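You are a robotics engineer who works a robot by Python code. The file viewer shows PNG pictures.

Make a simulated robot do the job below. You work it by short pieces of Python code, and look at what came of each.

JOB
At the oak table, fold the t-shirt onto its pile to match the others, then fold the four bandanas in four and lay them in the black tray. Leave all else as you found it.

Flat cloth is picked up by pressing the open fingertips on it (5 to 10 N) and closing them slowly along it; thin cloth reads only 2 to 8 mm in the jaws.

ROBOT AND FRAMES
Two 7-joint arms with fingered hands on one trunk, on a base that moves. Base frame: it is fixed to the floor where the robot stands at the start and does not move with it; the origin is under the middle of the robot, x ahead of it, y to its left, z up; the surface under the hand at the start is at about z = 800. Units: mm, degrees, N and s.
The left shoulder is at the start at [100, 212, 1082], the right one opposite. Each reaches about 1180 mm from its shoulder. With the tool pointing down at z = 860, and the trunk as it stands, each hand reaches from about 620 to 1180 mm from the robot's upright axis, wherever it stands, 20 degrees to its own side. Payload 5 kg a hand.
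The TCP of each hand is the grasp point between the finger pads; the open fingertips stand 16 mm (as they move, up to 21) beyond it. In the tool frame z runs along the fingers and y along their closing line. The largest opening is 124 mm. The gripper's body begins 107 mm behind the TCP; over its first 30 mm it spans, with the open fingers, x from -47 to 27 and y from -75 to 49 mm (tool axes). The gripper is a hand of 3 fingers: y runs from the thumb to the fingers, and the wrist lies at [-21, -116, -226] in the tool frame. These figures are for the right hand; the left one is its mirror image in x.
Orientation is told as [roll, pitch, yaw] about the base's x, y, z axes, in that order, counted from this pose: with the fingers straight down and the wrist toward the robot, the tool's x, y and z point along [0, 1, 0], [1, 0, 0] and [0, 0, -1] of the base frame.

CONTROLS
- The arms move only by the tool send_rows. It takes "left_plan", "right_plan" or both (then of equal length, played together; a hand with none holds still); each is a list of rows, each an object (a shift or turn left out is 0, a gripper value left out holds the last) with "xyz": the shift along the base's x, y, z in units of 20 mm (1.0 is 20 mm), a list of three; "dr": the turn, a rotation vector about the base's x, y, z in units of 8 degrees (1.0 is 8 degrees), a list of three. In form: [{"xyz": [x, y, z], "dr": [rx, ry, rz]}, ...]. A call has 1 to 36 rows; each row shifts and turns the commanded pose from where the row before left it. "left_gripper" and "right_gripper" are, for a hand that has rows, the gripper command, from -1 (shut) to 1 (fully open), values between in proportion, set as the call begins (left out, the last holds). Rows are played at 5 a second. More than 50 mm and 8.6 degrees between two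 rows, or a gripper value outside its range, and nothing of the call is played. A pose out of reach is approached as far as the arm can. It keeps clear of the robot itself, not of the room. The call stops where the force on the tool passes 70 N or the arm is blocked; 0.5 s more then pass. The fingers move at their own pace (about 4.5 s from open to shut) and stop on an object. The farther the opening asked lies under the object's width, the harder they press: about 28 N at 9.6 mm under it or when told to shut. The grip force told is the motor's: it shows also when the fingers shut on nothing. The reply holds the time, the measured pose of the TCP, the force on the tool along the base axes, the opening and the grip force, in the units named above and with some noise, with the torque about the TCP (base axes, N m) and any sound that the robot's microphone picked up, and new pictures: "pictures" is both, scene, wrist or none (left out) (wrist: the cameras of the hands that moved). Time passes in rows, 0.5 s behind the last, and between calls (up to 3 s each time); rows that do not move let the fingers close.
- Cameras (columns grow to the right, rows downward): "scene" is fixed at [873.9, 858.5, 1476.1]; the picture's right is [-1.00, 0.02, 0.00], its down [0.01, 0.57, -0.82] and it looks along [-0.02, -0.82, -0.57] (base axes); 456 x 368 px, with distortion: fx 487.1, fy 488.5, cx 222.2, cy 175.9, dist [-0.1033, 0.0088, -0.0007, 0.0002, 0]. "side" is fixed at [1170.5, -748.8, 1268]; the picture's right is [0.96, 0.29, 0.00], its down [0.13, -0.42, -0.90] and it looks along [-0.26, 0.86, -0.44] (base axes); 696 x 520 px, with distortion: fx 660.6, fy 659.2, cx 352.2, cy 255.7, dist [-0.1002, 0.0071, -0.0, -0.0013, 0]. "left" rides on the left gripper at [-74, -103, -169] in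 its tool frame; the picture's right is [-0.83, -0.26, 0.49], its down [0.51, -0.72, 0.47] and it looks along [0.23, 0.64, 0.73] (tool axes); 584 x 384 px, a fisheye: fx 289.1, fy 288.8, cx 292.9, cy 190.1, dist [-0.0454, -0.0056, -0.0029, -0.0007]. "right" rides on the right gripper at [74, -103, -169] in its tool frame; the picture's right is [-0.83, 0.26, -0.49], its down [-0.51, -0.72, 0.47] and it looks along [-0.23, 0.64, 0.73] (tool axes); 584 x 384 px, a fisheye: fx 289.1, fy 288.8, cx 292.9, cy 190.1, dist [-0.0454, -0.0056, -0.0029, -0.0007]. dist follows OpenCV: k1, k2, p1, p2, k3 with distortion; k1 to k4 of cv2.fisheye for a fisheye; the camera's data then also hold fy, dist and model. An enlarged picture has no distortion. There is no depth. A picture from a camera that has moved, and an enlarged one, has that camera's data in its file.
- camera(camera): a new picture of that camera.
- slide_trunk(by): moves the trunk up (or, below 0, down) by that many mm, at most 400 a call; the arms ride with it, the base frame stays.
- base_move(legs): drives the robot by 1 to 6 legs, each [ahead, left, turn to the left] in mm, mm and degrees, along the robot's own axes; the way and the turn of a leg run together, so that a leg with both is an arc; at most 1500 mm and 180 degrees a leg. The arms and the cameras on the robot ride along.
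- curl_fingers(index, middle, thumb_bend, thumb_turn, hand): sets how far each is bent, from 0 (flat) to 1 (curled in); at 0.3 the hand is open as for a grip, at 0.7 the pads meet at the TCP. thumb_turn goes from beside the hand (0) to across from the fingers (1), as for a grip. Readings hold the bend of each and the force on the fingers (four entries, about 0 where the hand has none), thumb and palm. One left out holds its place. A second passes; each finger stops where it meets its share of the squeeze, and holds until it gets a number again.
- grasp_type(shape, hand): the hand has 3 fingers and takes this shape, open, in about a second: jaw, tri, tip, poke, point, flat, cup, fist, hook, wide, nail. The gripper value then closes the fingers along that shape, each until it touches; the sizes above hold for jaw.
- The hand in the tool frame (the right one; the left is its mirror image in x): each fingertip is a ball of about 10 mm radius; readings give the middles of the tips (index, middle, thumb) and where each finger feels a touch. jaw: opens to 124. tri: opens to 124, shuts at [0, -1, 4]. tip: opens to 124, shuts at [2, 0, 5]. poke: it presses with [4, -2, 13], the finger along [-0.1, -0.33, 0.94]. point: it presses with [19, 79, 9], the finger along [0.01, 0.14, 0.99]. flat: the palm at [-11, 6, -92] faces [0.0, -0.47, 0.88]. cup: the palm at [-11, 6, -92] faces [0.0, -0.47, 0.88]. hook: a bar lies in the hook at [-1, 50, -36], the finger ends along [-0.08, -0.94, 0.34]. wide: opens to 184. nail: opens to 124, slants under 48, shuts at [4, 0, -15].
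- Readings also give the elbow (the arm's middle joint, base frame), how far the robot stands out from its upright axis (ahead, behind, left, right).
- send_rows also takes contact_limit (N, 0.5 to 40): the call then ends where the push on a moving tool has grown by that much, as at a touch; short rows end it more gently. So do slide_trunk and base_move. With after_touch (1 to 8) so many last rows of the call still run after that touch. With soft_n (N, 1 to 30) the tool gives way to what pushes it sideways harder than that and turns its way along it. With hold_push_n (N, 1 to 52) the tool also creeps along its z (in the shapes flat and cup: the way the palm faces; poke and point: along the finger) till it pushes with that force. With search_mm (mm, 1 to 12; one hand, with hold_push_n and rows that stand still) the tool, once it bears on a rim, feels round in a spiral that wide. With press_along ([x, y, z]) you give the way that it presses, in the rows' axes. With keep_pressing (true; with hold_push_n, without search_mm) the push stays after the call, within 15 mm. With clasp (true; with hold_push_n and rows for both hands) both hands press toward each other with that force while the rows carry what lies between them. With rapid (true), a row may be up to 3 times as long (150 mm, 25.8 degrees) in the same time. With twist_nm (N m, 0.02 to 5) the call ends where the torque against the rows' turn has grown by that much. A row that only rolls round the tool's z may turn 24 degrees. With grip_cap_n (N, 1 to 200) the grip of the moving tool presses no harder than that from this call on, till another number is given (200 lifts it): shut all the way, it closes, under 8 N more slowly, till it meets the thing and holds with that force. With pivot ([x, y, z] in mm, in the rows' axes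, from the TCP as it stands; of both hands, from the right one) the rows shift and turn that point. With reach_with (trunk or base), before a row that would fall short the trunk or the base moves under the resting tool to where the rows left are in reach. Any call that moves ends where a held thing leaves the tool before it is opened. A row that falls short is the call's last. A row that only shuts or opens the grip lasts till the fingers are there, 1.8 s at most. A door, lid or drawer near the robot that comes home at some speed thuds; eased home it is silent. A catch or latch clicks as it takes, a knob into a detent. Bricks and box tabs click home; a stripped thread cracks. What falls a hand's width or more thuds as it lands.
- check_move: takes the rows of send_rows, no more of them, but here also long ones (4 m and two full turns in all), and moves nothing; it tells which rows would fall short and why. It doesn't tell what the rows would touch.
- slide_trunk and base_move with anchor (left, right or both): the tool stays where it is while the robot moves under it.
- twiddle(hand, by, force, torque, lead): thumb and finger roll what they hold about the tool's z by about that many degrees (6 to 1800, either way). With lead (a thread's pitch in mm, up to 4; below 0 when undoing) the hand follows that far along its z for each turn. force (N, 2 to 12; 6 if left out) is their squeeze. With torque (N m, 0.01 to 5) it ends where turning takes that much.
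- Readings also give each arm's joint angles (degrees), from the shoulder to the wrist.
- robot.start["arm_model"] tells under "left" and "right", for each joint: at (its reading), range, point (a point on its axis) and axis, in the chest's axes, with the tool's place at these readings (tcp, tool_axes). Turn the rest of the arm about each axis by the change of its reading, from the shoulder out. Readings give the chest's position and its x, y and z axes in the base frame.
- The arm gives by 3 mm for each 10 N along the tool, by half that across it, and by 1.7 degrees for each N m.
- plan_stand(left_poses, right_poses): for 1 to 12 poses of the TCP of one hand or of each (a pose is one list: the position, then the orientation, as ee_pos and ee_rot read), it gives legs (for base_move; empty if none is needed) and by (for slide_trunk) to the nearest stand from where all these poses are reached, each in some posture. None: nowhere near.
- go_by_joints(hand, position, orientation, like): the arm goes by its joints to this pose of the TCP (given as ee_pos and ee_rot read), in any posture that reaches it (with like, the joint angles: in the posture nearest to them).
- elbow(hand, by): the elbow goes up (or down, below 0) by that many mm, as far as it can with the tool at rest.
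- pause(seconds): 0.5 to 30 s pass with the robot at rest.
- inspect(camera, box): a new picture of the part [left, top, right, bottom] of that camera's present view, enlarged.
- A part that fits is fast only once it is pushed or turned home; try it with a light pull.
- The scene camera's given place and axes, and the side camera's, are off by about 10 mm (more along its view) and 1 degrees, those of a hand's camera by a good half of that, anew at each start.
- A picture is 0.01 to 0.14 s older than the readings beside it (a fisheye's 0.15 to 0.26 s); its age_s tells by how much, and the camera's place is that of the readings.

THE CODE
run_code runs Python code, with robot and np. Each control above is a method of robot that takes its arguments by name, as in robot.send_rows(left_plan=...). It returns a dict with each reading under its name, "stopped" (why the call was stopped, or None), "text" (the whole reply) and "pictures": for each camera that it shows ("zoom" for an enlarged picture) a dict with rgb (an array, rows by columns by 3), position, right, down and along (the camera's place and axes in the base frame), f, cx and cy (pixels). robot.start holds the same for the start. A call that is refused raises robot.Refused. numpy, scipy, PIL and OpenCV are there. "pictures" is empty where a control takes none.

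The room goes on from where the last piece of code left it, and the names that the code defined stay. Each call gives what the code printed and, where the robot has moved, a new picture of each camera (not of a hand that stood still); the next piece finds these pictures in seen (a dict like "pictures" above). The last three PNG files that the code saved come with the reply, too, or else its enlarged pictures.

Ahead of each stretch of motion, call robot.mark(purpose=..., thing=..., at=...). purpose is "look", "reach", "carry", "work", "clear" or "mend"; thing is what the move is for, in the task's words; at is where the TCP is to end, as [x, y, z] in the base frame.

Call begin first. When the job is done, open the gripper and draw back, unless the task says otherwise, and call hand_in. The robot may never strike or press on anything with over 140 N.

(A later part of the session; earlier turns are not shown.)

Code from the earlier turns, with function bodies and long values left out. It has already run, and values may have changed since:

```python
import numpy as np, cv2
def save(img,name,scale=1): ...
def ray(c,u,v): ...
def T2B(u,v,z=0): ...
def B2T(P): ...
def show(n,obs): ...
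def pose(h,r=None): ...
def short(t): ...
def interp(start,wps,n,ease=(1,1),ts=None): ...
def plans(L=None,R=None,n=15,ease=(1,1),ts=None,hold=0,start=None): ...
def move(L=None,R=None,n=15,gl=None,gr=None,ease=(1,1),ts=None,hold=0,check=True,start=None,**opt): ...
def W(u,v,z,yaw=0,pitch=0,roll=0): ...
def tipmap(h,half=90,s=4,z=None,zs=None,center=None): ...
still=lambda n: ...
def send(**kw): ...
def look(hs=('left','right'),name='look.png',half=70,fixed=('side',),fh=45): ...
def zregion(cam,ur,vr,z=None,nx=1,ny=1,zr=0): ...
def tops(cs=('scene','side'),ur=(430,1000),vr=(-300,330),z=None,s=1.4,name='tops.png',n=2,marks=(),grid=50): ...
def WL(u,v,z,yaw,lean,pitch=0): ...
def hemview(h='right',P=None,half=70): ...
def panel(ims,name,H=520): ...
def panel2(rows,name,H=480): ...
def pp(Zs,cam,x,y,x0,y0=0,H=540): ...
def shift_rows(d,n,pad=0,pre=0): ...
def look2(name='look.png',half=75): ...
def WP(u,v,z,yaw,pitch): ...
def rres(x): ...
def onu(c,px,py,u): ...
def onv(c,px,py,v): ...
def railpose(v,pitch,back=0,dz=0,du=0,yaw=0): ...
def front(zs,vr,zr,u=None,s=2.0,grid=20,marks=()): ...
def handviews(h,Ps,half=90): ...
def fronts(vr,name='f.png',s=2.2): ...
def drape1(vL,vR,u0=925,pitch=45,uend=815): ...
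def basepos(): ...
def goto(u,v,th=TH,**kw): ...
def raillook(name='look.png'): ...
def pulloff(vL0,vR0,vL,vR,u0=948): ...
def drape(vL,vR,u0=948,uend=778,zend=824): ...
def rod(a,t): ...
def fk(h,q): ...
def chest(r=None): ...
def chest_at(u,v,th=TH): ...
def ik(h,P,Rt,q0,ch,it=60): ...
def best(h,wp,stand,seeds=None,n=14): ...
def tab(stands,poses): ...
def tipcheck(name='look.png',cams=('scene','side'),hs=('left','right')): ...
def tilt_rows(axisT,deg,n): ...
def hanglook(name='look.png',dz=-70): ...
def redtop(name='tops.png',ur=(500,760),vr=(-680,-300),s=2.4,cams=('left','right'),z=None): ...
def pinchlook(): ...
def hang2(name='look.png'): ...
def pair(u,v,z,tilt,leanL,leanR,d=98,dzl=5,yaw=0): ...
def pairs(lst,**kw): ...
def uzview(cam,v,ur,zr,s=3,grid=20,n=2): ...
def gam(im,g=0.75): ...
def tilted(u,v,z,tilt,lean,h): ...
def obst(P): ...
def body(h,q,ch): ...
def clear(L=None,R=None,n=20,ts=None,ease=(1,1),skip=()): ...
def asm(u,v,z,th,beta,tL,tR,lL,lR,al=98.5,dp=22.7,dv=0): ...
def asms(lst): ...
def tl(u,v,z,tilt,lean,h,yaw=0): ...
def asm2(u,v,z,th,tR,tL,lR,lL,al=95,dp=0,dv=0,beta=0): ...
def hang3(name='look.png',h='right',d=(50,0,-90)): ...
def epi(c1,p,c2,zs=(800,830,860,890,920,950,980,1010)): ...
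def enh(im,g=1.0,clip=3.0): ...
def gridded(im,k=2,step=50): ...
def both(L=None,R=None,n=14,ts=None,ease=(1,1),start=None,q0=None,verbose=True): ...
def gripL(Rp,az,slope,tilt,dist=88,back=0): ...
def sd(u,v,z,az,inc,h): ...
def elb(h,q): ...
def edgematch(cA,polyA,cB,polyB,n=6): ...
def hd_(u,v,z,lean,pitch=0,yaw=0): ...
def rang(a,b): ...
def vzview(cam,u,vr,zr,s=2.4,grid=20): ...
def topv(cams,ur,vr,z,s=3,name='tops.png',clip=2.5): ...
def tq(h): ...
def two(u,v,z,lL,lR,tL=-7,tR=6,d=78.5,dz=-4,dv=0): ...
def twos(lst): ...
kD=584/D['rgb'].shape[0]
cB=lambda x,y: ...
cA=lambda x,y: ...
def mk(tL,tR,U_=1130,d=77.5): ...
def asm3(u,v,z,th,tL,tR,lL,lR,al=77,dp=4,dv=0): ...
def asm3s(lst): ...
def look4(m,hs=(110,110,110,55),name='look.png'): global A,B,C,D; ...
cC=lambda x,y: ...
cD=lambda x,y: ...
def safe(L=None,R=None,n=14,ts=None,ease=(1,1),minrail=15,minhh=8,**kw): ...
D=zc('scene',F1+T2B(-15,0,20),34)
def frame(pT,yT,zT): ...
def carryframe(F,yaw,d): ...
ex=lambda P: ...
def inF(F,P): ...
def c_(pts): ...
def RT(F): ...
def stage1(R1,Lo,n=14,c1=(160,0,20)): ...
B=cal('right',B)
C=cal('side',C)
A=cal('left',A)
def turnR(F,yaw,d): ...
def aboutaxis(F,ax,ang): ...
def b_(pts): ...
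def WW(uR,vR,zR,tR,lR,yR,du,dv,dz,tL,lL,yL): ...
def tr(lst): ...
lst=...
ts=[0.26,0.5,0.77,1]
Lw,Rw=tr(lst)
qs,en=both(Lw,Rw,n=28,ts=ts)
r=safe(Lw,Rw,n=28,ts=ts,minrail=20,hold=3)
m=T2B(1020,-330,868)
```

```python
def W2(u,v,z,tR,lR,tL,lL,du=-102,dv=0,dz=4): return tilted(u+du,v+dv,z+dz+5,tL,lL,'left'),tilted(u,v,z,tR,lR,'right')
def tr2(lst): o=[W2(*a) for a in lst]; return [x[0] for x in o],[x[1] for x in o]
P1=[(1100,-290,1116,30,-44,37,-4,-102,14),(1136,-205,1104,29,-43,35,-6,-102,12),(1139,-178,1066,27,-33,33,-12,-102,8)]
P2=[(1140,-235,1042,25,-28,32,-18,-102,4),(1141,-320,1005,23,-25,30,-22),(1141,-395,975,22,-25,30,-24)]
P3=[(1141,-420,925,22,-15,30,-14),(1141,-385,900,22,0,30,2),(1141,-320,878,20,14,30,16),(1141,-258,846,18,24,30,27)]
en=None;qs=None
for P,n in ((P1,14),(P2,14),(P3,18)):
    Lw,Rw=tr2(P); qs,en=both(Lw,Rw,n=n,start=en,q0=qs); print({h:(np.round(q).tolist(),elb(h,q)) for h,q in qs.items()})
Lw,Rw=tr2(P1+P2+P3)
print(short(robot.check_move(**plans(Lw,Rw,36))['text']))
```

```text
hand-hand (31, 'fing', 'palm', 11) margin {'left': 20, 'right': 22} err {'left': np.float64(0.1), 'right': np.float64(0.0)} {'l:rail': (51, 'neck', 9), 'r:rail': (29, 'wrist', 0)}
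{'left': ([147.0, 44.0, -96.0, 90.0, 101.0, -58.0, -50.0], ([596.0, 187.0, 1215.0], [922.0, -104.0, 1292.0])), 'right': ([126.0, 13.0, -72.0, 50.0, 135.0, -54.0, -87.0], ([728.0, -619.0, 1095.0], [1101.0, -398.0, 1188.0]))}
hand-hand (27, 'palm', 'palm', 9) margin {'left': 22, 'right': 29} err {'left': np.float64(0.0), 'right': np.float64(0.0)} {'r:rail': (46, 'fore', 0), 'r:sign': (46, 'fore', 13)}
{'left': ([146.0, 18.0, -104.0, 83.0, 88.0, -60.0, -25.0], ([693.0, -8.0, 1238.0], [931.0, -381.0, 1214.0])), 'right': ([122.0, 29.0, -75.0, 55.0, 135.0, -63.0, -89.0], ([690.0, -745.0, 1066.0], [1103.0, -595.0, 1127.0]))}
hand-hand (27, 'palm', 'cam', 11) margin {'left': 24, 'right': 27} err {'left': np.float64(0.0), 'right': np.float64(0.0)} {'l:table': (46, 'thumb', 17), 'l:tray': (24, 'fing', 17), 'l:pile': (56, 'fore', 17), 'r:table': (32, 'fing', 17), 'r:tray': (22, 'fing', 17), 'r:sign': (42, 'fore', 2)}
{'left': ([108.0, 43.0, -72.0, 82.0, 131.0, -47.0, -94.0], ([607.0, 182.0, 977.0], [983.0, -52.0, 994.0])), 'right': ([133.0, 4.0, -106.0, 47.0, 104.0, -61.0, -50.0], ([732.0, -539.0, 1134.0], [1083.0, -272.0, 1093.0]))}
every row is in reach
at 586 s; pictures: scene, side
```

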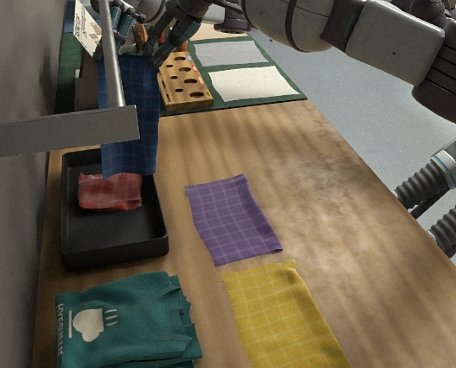

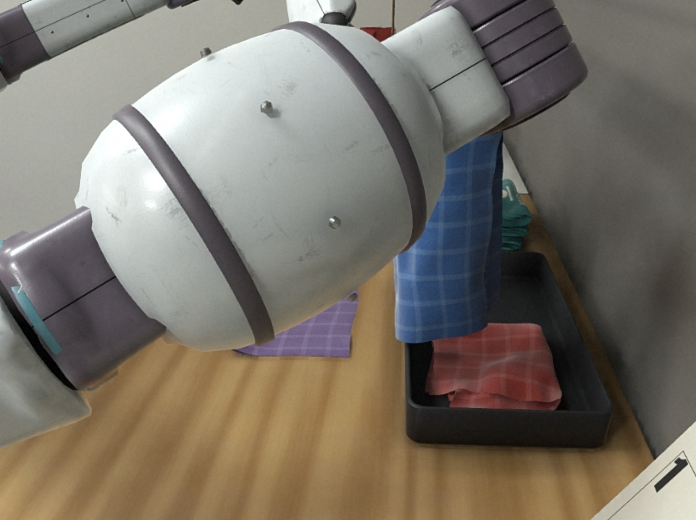

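```python
P1=[(1098,-290,1114,30,-44,36,-4,-101,14,5),(1134,-205,1103,29,-43,34,-6,-101,12,6),(1137,-176,1072,27,-34,32,-12,-101.5,8,6)]
Lw,Rw=tr2(P1)
robot.mark(purpose='carry',thing='blue bandana into the black tray',at=Rw[-1][0].tolist())
r=safe(Lw,Rw,n=16,hold=3,minrail=18)
if r: look4(T2B(1090,-180,880),hs=(110,130,110,70))
```

```text
>> ["left joints allow a turn about the tool's z of: [140.0, -190.0]", "right joints allow a turn about the tool's z of: [80.0, -30.0]"]
t=590.4 stopped=None base=[227.8, -290.5, 13.4] chest=[305.7, -272.1, 1096.5]
 left: T=[1034.8, -168.4, 1083.4] rpyT=[32.9, 10.1, -83.5] F=[2.3, -0.5, -1.0] w=0.0 grip=27.4 ff=[0.0, 0.0, 0.0, 0.1, 0.0, 0.0] elbowT=[596.0, 186.0, 1217.0] q=[147.8, 43.8, -95.3, 89.5, 101.9, -59.9, -50.7]
    tips=[[-10.1, 2.9, 4.8], [18.5, 2.0, 5.0], [2.1, -11.1, 4.5]] tipsT=[[1029.1, -170.2, 1073.5], [1053.3, -169.3, 1088.8], [1037.7, -156.6, 1082.7]]
 right: T=[1137.7, -177.3, 1071.2] rpyT=[-31.4, -30.0, 107.1] F=[-3.2, -0.1, 0.6] w=0.0 grip=28.1 ff=[0.1, 0.0, 0.1, 0.0, 0.0, 0.0] elbowT=[730.0, -614.0, 1085.0] q=[124.7, 12.6, -68.2, 49.2, 131.7, -56.0, -86.1]
    tips=[[9.4, 8.4, 5.3], [-13.8, 1.2, 3.8], [3.5, -8.3, 4.7]] tipsT=[[1129.2, -167.4, 1067.2], [1151.2, -174.1, 1075.2], [1138.5, -181.5, 1062.0]]
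at 591 s; pictures: scene, right, left, side, look.png
```

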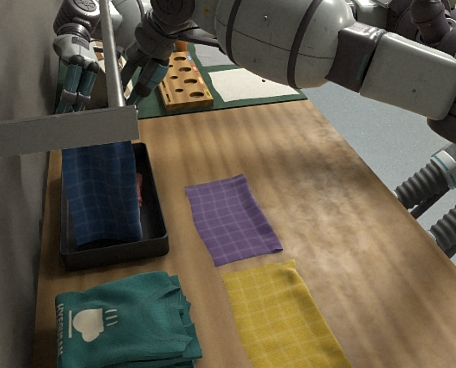

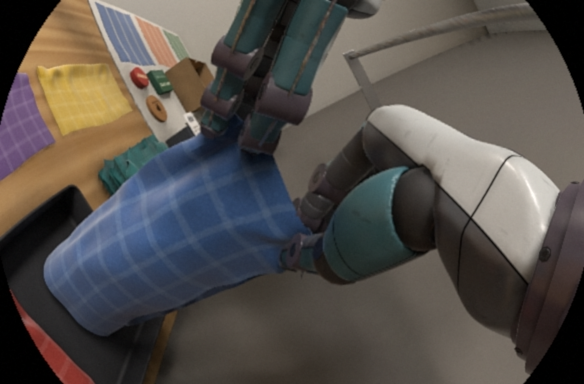

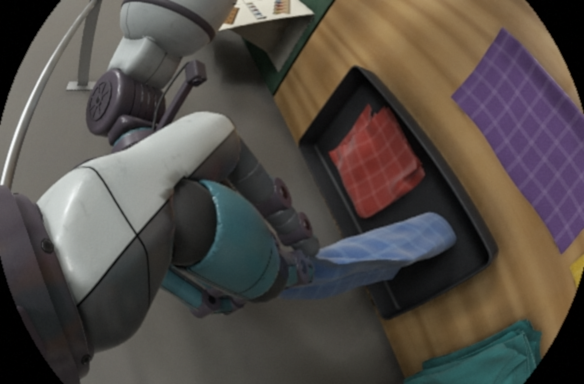

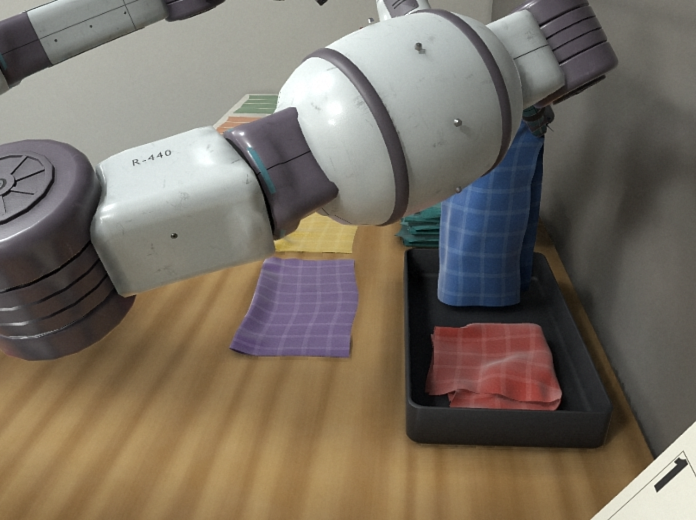

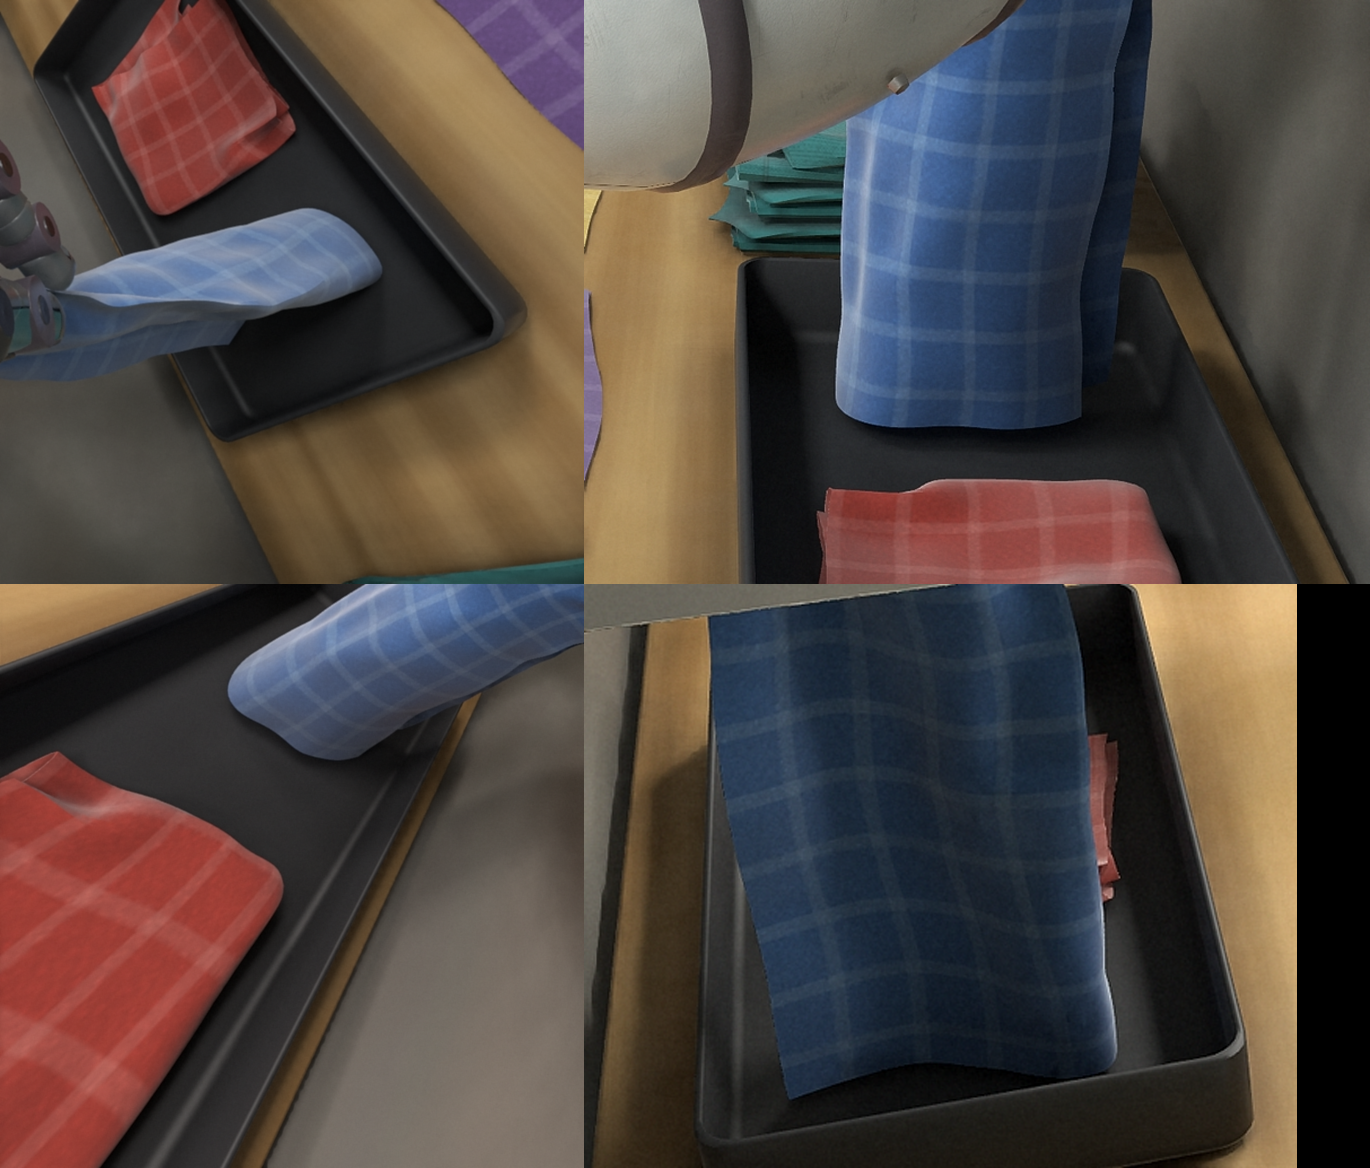

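```python
P2=[(1138,-200,1056,26,-31,31,-15,-101,6,5),(1140,-255,1030,25,-28,30,-19,-101,3,4),(1141,-322,1000,23,-26,29,-22,-101,0,3),(1141,-380,975,22,-25,29,-24,-101,0,2)]
Lw,Rw=tr2(P2)
robot.mark(purpose='work',thing='blue bandana: lay its lower half on the red one',at=Rw[-1][0].tolist())
r=safe(Lw,Rw,n=20,hold=2,minrail=18)
if r: look4(T2B(1090,-280,850),hs=(110,130,120,70))
```

```text
>> ["left joints allow a turn about the tool's z of: [110.0, -120.0]", "right joints allow a turn about the tool's z of: [50.0, -50.0]"]
t=595.7 stopped=None base=[227.8, -290.4, 13.4] chest=[305.9, -271.8, 1096.2]
 left: T=[1040.1, -378.9, 981.7] rpyT=[31.4, 21.2, -77.3] F=[1.0, 0.1, -0.9] w=0.0 grip=28.0 ff=[0.0, 0.0, 0.0, 0.0, 0.0, 0.0] elbowT=[691.0, 1.0, 1235.0] q=[146.3, 18.7, -103.8, 82.9, 89.0, -61.0, -26.1]
    tips=[[-10.1, 2.9, 4.8], [18.3, 0.2, 4.9], [2.1, -11.1, 4.5]] tipsT=[[1034.0, -379.5, 971.9], [1058.3, -376.9, 986.6], [1041.6, -366.9, 983.2]]
 right: T=[1140.9, -379.0, 974.7] rpyT=[-24.1, -23.2, 100.1] F=[-1.9, -0.3, 0.2] w=0.0 grip=27.9 ff=[0.0, 0.0, 0.0, 0.0, 0.0, 0.2] elbowT=[694.0, -736.0, 1055.0] q=[121.0, 27.8, -71.4, 54.8, 131.0, -63.2, -86.9]
    tips=[[9.4, 8.4, 5.3], [-13.8, 1.2, 3.8], [3.5, -8.3, 4.7]] tipsT=[[1132.6, -369.1, 970.0], [1154.8, -376.2, 977.2], [1140.6, -384.5, 966.2]]
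at 596 s; pictures: scene, right, left, side, look.png
```

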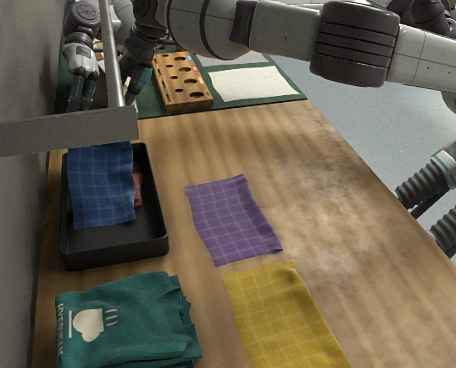

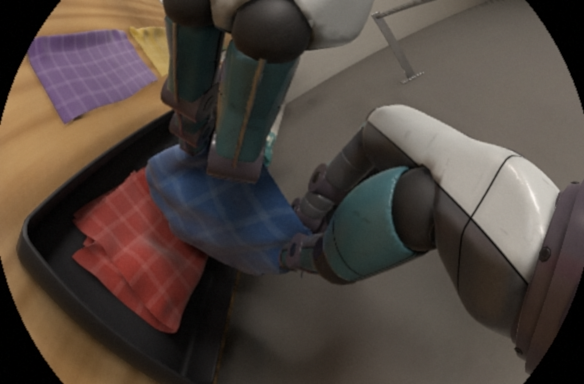

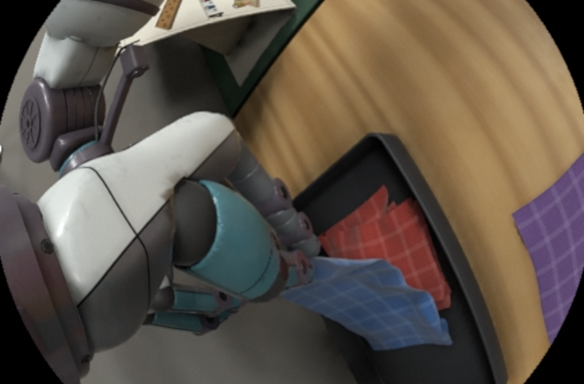

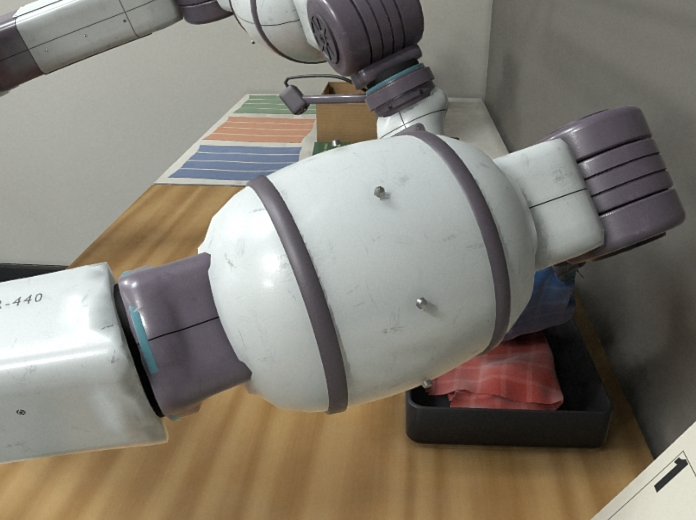

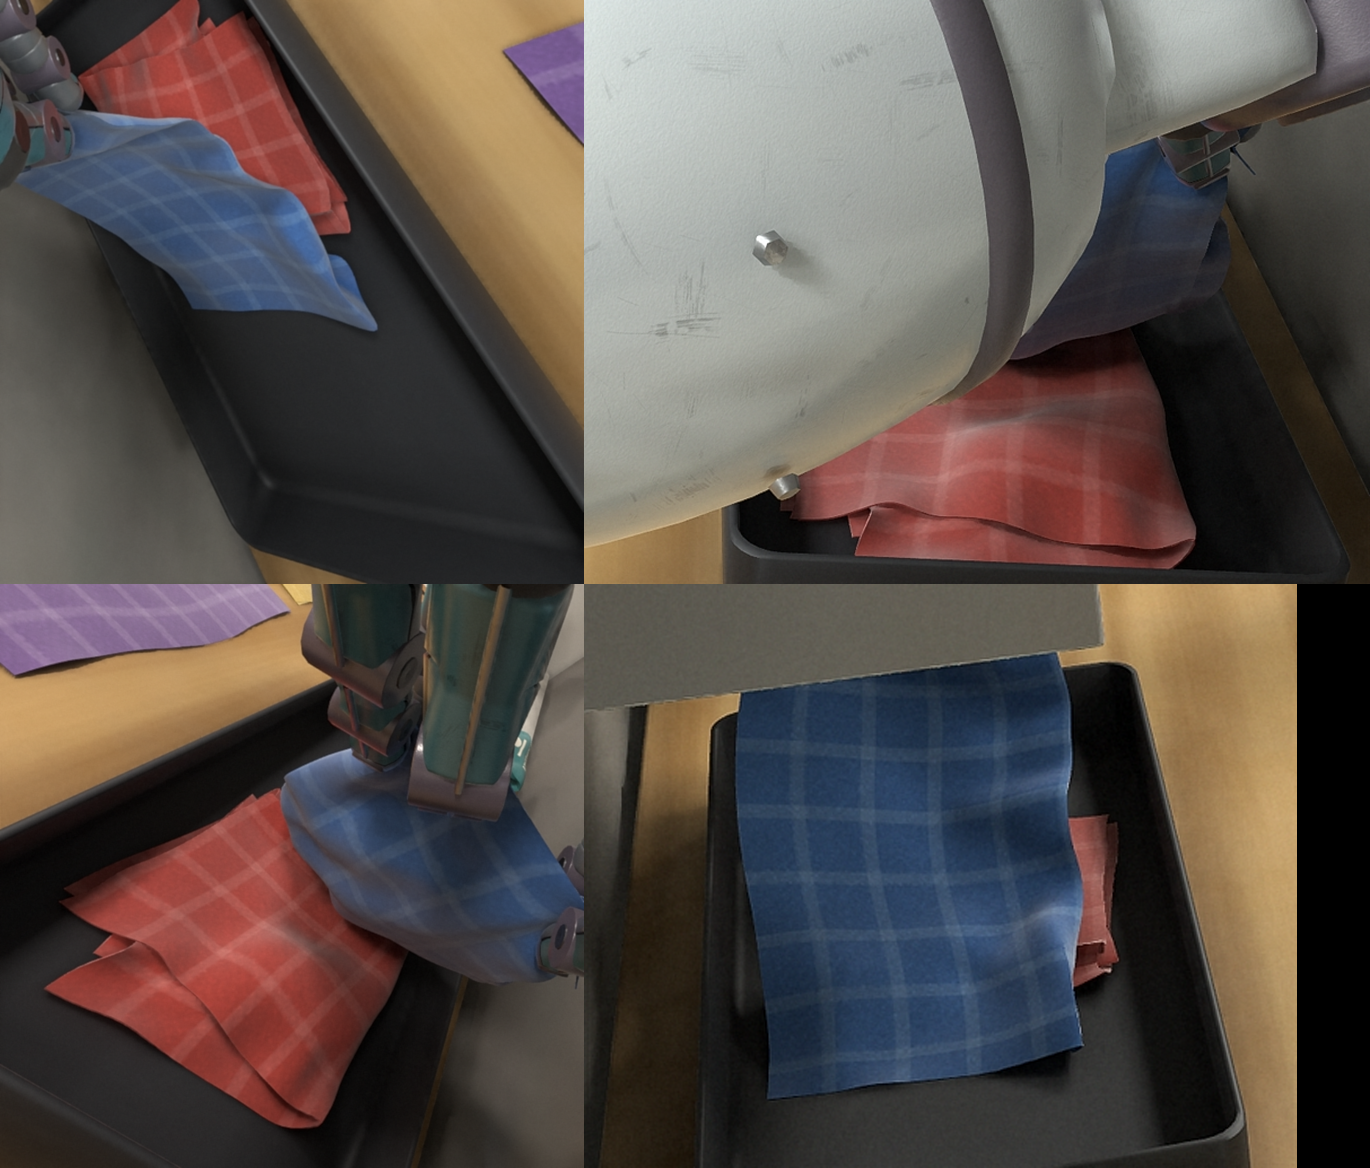

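```python
show('far hem corner',[cA(192,308),cD(770,1098)]); show('near hem corner',[cA(376,330),cD(1082,1047)])
d_=lambda pts:[((x-584)/kD,(y-584)/kD) for x,y in pts]
print('open edge'); e=edgematch(D,d_([(768,1050),(765,995),(757,935),(745,875),(738,815),(738,750)]),A,[(192,308),(170,275),(150,258),(110,228),(70,205),(22,178)])
print('crest'); e=edgematch(D,d_([(1075,1010),(1078,950),(1082,890),(1068,810),(1071,740),(1058,660)]),A,[(376,330),(362,295),(345,260),(325,245),(300,200),(245,172),(225,142),(190,120),(130,113),(75,112)])
```

```text
far hem corner [1174.9 -202.9  806.7] [1.9 1.9]
near hem corner [1043.5 -189.4  817.8] [1.6 1.6]
open edge
(117.52054794520548, 297.6335616438356) [178. 287.] [1172.8 -223.   815.1] [0. 0.]
(115.60445205479452, 262.5051369863014) [155. 262.] [1172.3 -247.3  826.2] [0. 0.]
(110.49486301369863, 224.1832191780822) [128. 242.] [1173.1 -270.8  841.7] [0.1 0.1]
(102.8304794520548, 185.861301369863) [ 98. 221.] [1175.7 -294.6  858. ] [0. 0.]
(98.3595890410959, 147.53938356164383) [ 70. 205.] [1175.6 -315.1  876.4] [0. 0.]
(98.3595890410959, 106.02397260273973) [ 41. 189.] [1172.1 -335.4  897.4] [0.1 0.1]
crest
(313.6010273972603, 272.08561643835617) [349. 268.] [1042.7 -221.2  812.4] [0. 0.]
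(315.51712328767127, 233.763698630137) [329. 248.] [1037.6 -240.8  829.9] [0. 0.]
(318.0719178082192, 195.4417808219178) [302. 204.] [1032.  -270.1  840.9] [0. 0.]
(309.1301369863014, 144.3458904109589) [257. 178.] [1033.  -296.2  867.3] [0. 0.]
(311.04623287671234, 99.63698630136987) [224. 142.] [1026.9 -322.4  887.5] [0.1 0.1]
(302.7431506849315, 48.54109589041096) [173. 118.] [1027.4 -345.2  916.6] [0.2 0.2]
at 596 s; pictures: none, as the robot has not moved
```

```python
P=[(1134,-426,972,22,-16,29,-17,-101,-4,2)]
Lw,Rw=tr2(P); both(Lw,Rw,n=7)
r=safe(Lw,Rw,n=7,hold=2)
if r: look4(T2B(1090,-310,850),hs=(110,130,120,70))
```

```text
hand-hand (26, 'palm', 'palm', 1) margin {'left': 24, 'right': 33} err {'left': np.float64(0.1), 'right': np.float64(0.0)} {'r:sign': (45, 'fore', 6)}
>> ["left joints allow a turn about the tool's z of: [100.0, -120.0]", "right joints allow a turn about the tool's z of: [40.0, -100.0]"]
t=601.3 stopped=None base=[227.7, -290.4, 13.4] chest=[305.7, -272.1, 1096.9]
 left: T=[1032.8, -430.6, 979.1] rpyT=[30.3, 14.8, -81.8] F=[0.3, 0.2, -0.4] w=0.0 grip=28.2 ff=[0.0, 0.0, 0.0, 0.0, 0.1, 0.1] elbowT=[698.0, -8.0, 1220.0] q=[143.9, 17.6, -100.9, 82.9, 90.0, -56.1, -26.9]
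    tips=[[-10.1, 2.9, 4.8], [18.3, 0.2, 4.9], [2.1, -11.1, 4.5]] tipsT=[[1026.7, -432.0, 969.4], [1051.1, -429.5, 983.9], [1035.2, -418.7, 979.2]]
 right: T=[1134.0, -426.7, 971.4] rpyT=[-22.4, -14.6, 95.5] F=[-1.1, -0.3, 0.0] w=0.0 grip=27.6 ff=[0.1, 0.0, 0.1, 0.1, 0.0, 0.0] elbowT=[680.0, -766.0, 1081.0] q=[124.6, 32.0, -77.0, 59.6, 125.4, -62.5, -80.6]
    tips=[[9.4, 8.4, 5.3], [-13.8, 1.2, 3.8], [3.5, -8.3, 4.7]] tipsT=[[1126.3, -417.1, 965.3], [1148.0, -424.6, 973.4], [1133.1, -433.4, 963.8]]
at 602 s; pictures: scene, right, left, side, look.png
```

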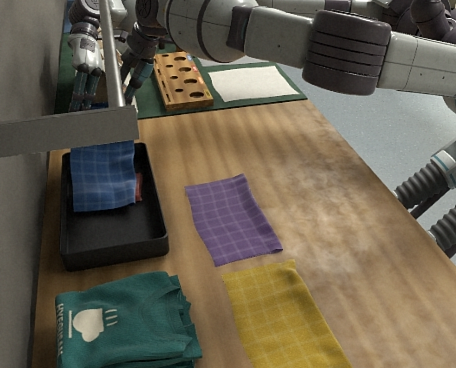

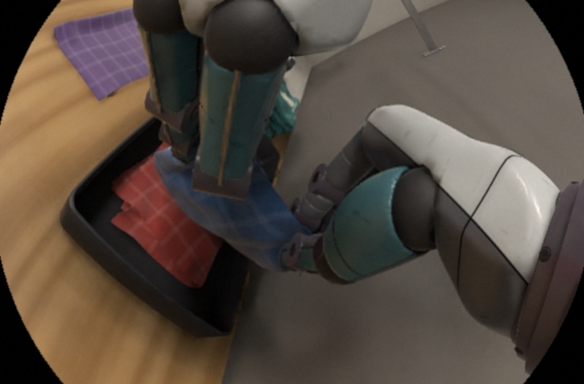

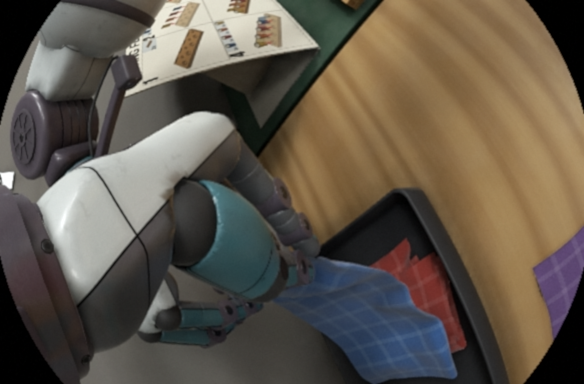

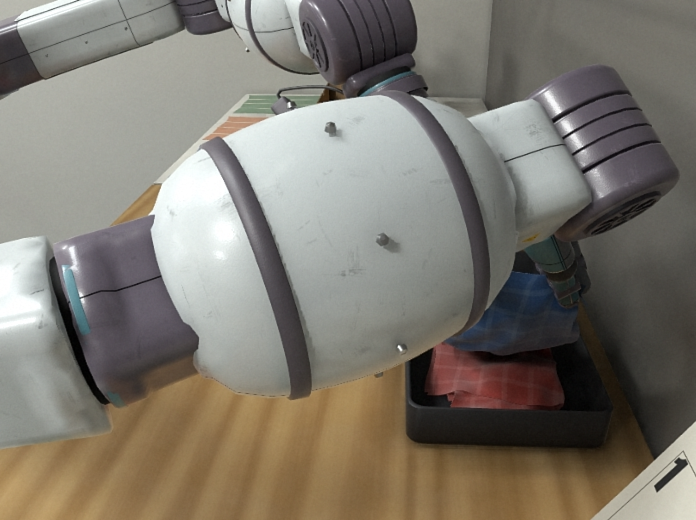

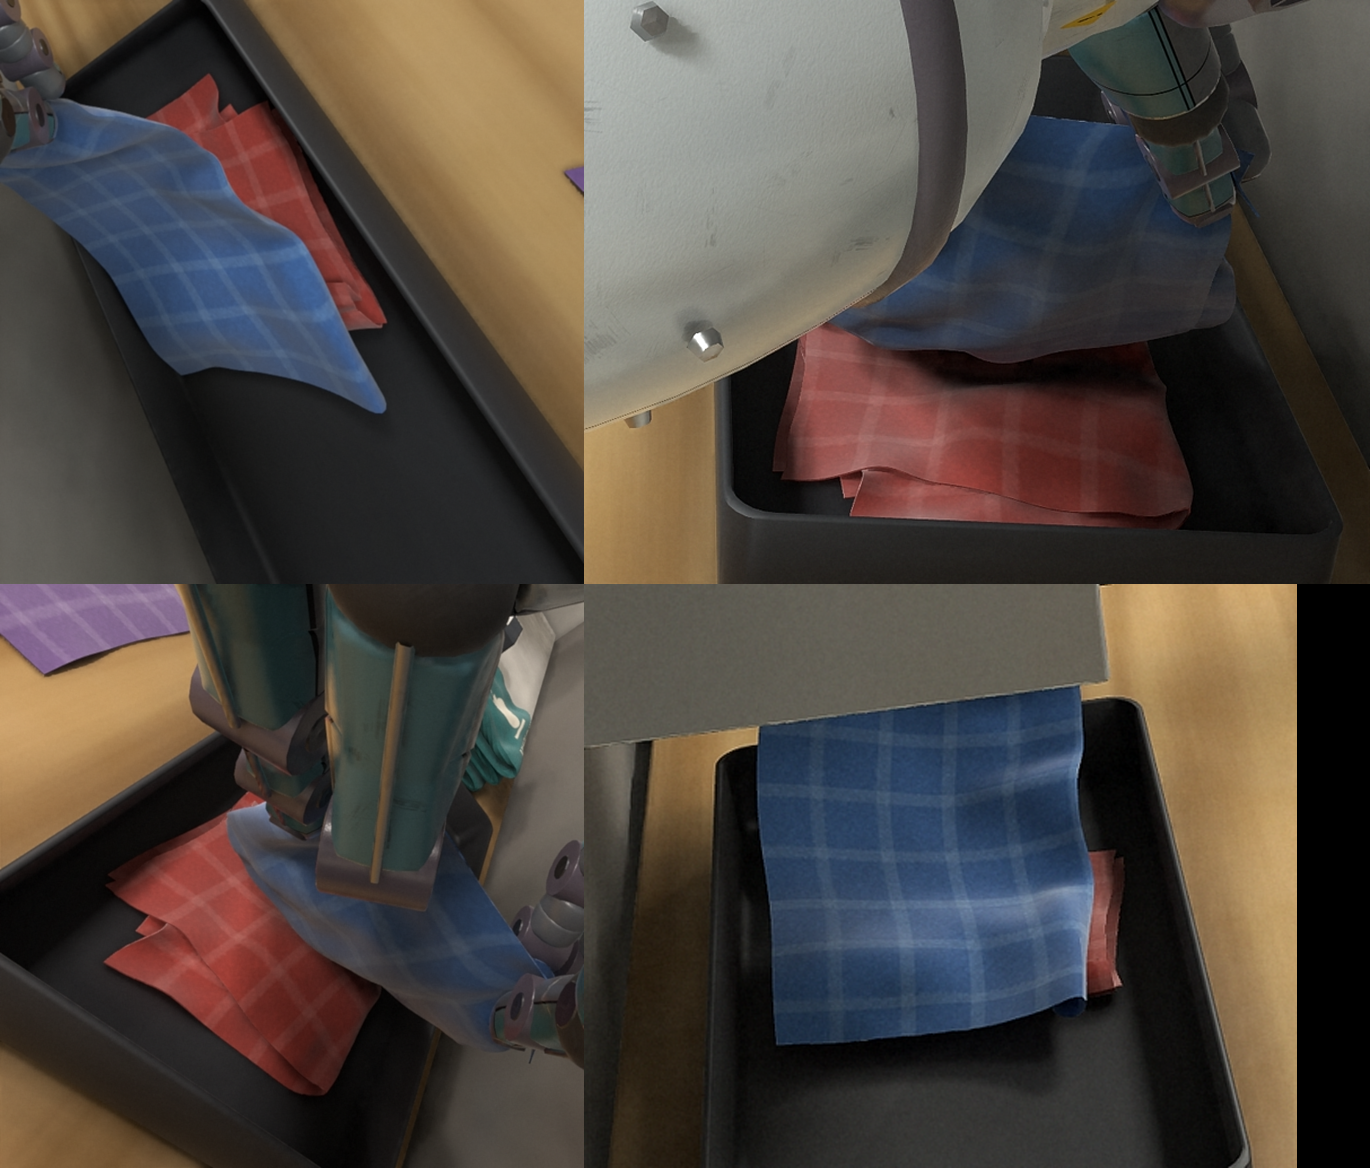

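```python
show('far hem corner',[cA(182,374),cD(777,1046)]); show('near hem corner',[cA(385,408),cD(1085,1000)])
print('hem'); e=edgematch(D,d_([(830,1044),(900,1036),(970,1029),(1030,1013)]),A,[(182,374),(215,367),(260,371),(310,383),(350,402),(380,413)])
print('open edge'); e=edgematch(D,d_([(775,1000),(773,948),(771,902),(764,848),(758,790),(759,735)]),A,[(182,374),(155,345),(125,305),(100,262),(65,230),(30,205),(0,180)])
print('crest'); e=edgematch(D,d_([(1087,960),(1091,920),(1090,865),(1078,800),(1081,760),(1080,700)]),A,[(385,405),(365,365),(345,325),(322,280),(295,235),(240,200),(215,155),(180,130),(110,108),(55,100)])
```

```text
far hem corner [1170.8 -240.2  823.9] [1.4 1.4]
near hem corner [1039.  -228.8  831.7] [1.3 1.3]
hem
(157.11986301369865, 293.8013698630137) [212. 368.] [1148.3 -241.2  818.7] [0.1 0.1]
(201.8287671232877, 288.6917808219178) [251. 370.] [1118.5 -239.4  818.7] [0. 0.]
(246.53767123287673, 284.22089041095893) [297. 380.] [1088.5 -234.9  820.1] [0.1 0.1]
(284.8595890410959, 274.00171232876716) [344. 399.] [1061.9 -229.9  827.6] [0. 0.]
open edge
(121.9914383561644, 265.6986301369863) [166. 357.] [1168.7 -256.5  835.3] [0. 0.]
(120.71404109589042, 232.486301369863) [142. 327.] [1167.7 -279.9  846.3] [0.1 0.1]
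(119.43664383561644, 203.10616438356166) [119. 294.] [1167.5 -304.6  854.1] [0. 0.]
(114.96575342465754, 168.6164383561644) [ 90. 253.] [1169.4 -336.5  862.5] [0. 0.]
(111.13356164383562, 131.57191780821918) [ 61. 227.] [1169.5 -360.6  878.8] [0.1 0.1]
(111.7722602739726, 96.44349315068493) [ 36. 209.] [1166.  -379.   896.8] [0. 0.]
crest
(321.2654109589041, 240.15068493150687) [368. 370.] [1034.4 -248.3  837.9] [0. 0.]
(323.82020547945206, 214.6027397260274) [341. 317.] [1029.9 -273.2  841.4] [0. 0.]
(323.1815068493151, 179.47431506849315) [297. 239.] [1026.4 -312.2  844.7] [0. 0.]
(315.51712328767127, 137.95890410958904) [253. 209.] [1027.5 -335.8  865.9] [0.1 0.1]
(317.4332191780822, 112.41095890410959) [236. 192.] [1023.4 -347.9  879.7] [0. 0.]
(316.79452054794524, 74.08904109589041) [196. 142.] [1019.5 -377.3  894.5] [0.1 0.1]
at 602 s; pictures: none, as the robot has not moved
```

```python
P3=[(1133,-428,930,22,-12,29,-12,-101,-2,2),(1133,-402,900,22,0,29,1,-101,0,2),(1134,-340,884,21,13,29,15,-101,3,3),(1136,-272,864,19,24,28,26,-101,6,3)]
Lw,Rw=tr2(P3); both(Lw,Rw,n=20)
robot.mark(purpose='work',thing='blue bandana: second fold, in the tray',at=Rw[-1][0].tolist())
r=safe(Lw,Rw,n=22,hold=2)
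if r: look4(T2B(1090,-310,840),hs=(130,110,130,60))
```

```text
hand-hand (27, 'palm', 'cam', 17) margin {'left': 27, 'right': 30} err {'left': np.float64(0.1), 'right': np.float64(0.0)} {'l:tray': (33, 'fing', 19), 'r:table': (50, 'fing', 19), 'r:tray': (31, 'fing', 19), 'r:sign': (46, 'fore', 0)}
>> ["left joints allow a turn about the tool's z of: [110.0, -40.0]", "right joints allow a turn about the tool's z of: [80.0, -30.0]"]
t=607.1 stopped=None base=[227.8, -290.5, 13.4] chest=[305.9, -272.2, 1096.8]
 left: T=[1034.9, -265.3, 872.4] rpyT=[30.3, -22.9, -102.6] F=[0.3, -0.6, 0.8] w=0.0 grip=27.9 ff=[0.0, 0.0, 0.1, 0.1, 0.1, 0.0] elbowT=[612.0, 180.0, 986.0] q=[109.2, 42.7, -71.7, 83.2, 128.1, -47.4, -88.5]
    tips=[[-10.1, 2.9, 4.8], [17.7, 0.8, 3.9], [2.1, -11.1, 4.5]] tipsT=[[1027.4, -270.1, 865.0], [1052.0, -267.7, 877.8], [1040.9, -257.3, 865.5]]
 right: T=[1136.1, -272.0, 863.9] rpyT=[-20.5, 22.5, 82.2] F=[-1.5, -0.1, -0.1] w=0.0 grip=27.9 ff=[0.0, 0.0, 0.0, 0.0, 0.0, 0.1] elbowT=[731.0, -566.0, 1134.0] q=[133.0, 7.1, -101.5, 51.6, 98.6, -63.3, -47.9]
    tips=[[9.4, 8.4, 5.3], [-13.2, 1.8, 4.9], [3.2, -8.5, 4.1]] tipsT=[[1129.9, -266.5, 853.1], [1150.3, -272.3, 863.2], [1133.3, -281.5, 862.6]]
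at 608 s; pictures: scene, right, left, side, look.png
```

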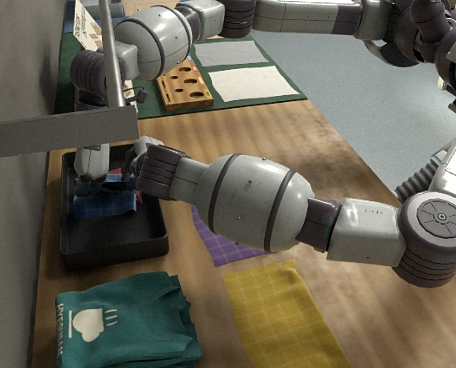

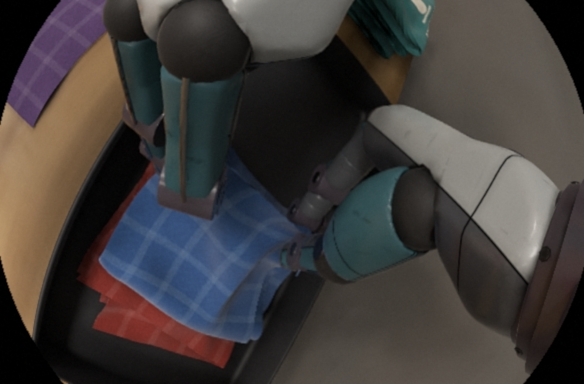

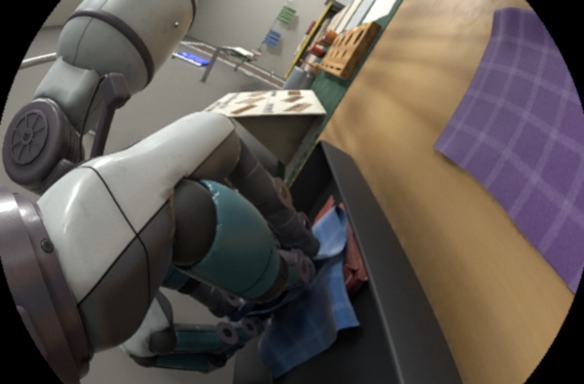

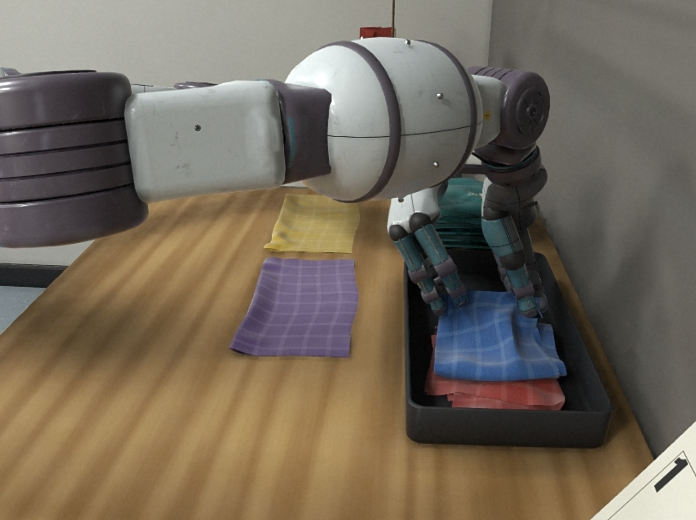

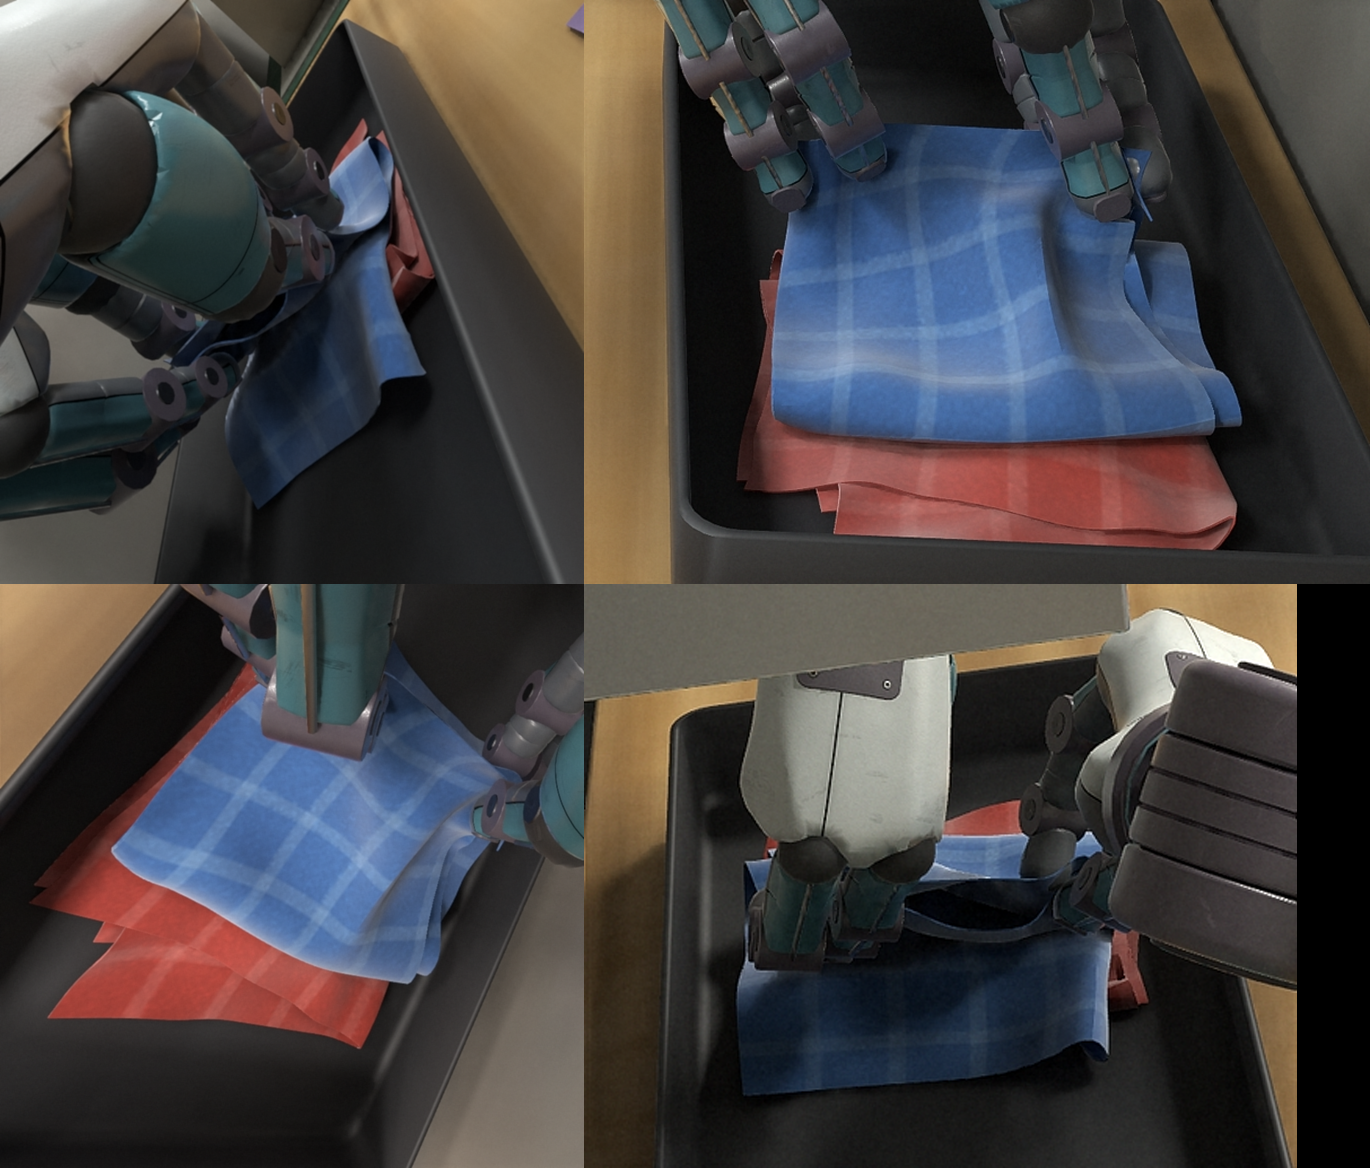

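```python
show('far hem corner',[cA(258,508),cD(743,1095)]); show('near hem corner',[cA(426,374),cD(1108,1060)])
show('fold near',[cC(773,412),cB(112,852)]); show('fold far',[cC(1213,432),cB(408,982)]); show('fold far inner',[cC(1241,424),cB(432,974)])
print('top edge'); e=edgematch(C,c_([(900,124),(960,126),(1020,129)]),B,b_([(395,680),(420,705),(450,725),(485,750)]))
```

```text
far hem corner [1171.2 -230.9  814.2] [1.5 1.5]
near hem corner [1038.7 -215.8  815.8] [1.4 1.4]
fold near [1020.5 -356.8  818. ] [1.1 1.1]
fold far [1161.4 -368.2  826.1] [0.5 0.5]
fold far inner [1172.5 -361.7  825.8] [0.4 0.4]
top edge
(279.7465753424658, 109.77397260273973) [419. 120.] [1067.  -261.8  877.3] [0. 0.]
(332.86301369863014, 111.54452054794521) [460. 148.] [1088.3 -261.3  877.2] [0. 0.]
(385.97945205479454, 114.20034246575344) [485. 166.] [1107.8 -259.6  874.2] [2.6 2.6]
at 608 s; pictures: none, as the robot has not moved
```

```python
Lw,Rw=tr2([(1145,-249,856,18,25,26,27,-103,10,-3)])
r=safe(Lw,Rw,n=6,hold=1)
if r: look4(T2B(1090,-290,840),hs=(130,100,130,55))
```

```text
>> ["left joints allow a turn about the tool's z of: [110.0, -50.0]", "right joints allow a turn about the tool's z of: [80.0, -20.0]"]
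t=612.8 stopped=None base=[227.8, -290.5, 13.4] chest=[305.7, -272.3, 1097.0]
 left: T=[1042.4, -238.9, 857.9] rpyT=[28.6, -23.9, -102.6] F=[2.1, 0.2, 1.2] w=0.0 grip=28.1 ff=[0.1, 0.0, 0.1, 0.1, 0.0, 0.1] elbowT=[610.0, 180.0, 979.0] q=[107.9, 42.8, -70.5, 79.3, 131.2, -51.4, -92.2]
    tips=[[-10.1, 2.9, 4.8], [17.7, 0.8, 3.9], [2.1, -11.1, 4.5]] tipsT=[[1034.6, -243.7, 850.8], [1059.6, -241.5, 862.8], [1048.2, -231.1, 850.7]]
 right: T=[1144.4, -249.0, 856.6] rpyT=[-19.7, 23.7, 81.7] F=[-3.4, -0.5, -0.4] w=0.0 grip=28.3 ff=[0.0, 0.0, 0.0, 0.1, 0.1, 0.0] elbowT=[732.0, -525.0, 1124.0] q=[131.6, 2.0, -100.9, 44.0, 98.7, -65.1, -49.7]
    tips=[[9.4, 8.4, 5.3], [-13.2, 1.8, 4.9], [3.2, -8.5, 4.1]] tipsT=[[1138.0, -243.6, 845.8], [1158.6, -249.4, 855.7], [1141.4, -258.4, 855.5]]
at 613 s; pictures: scene, right, left, side, look.png
```

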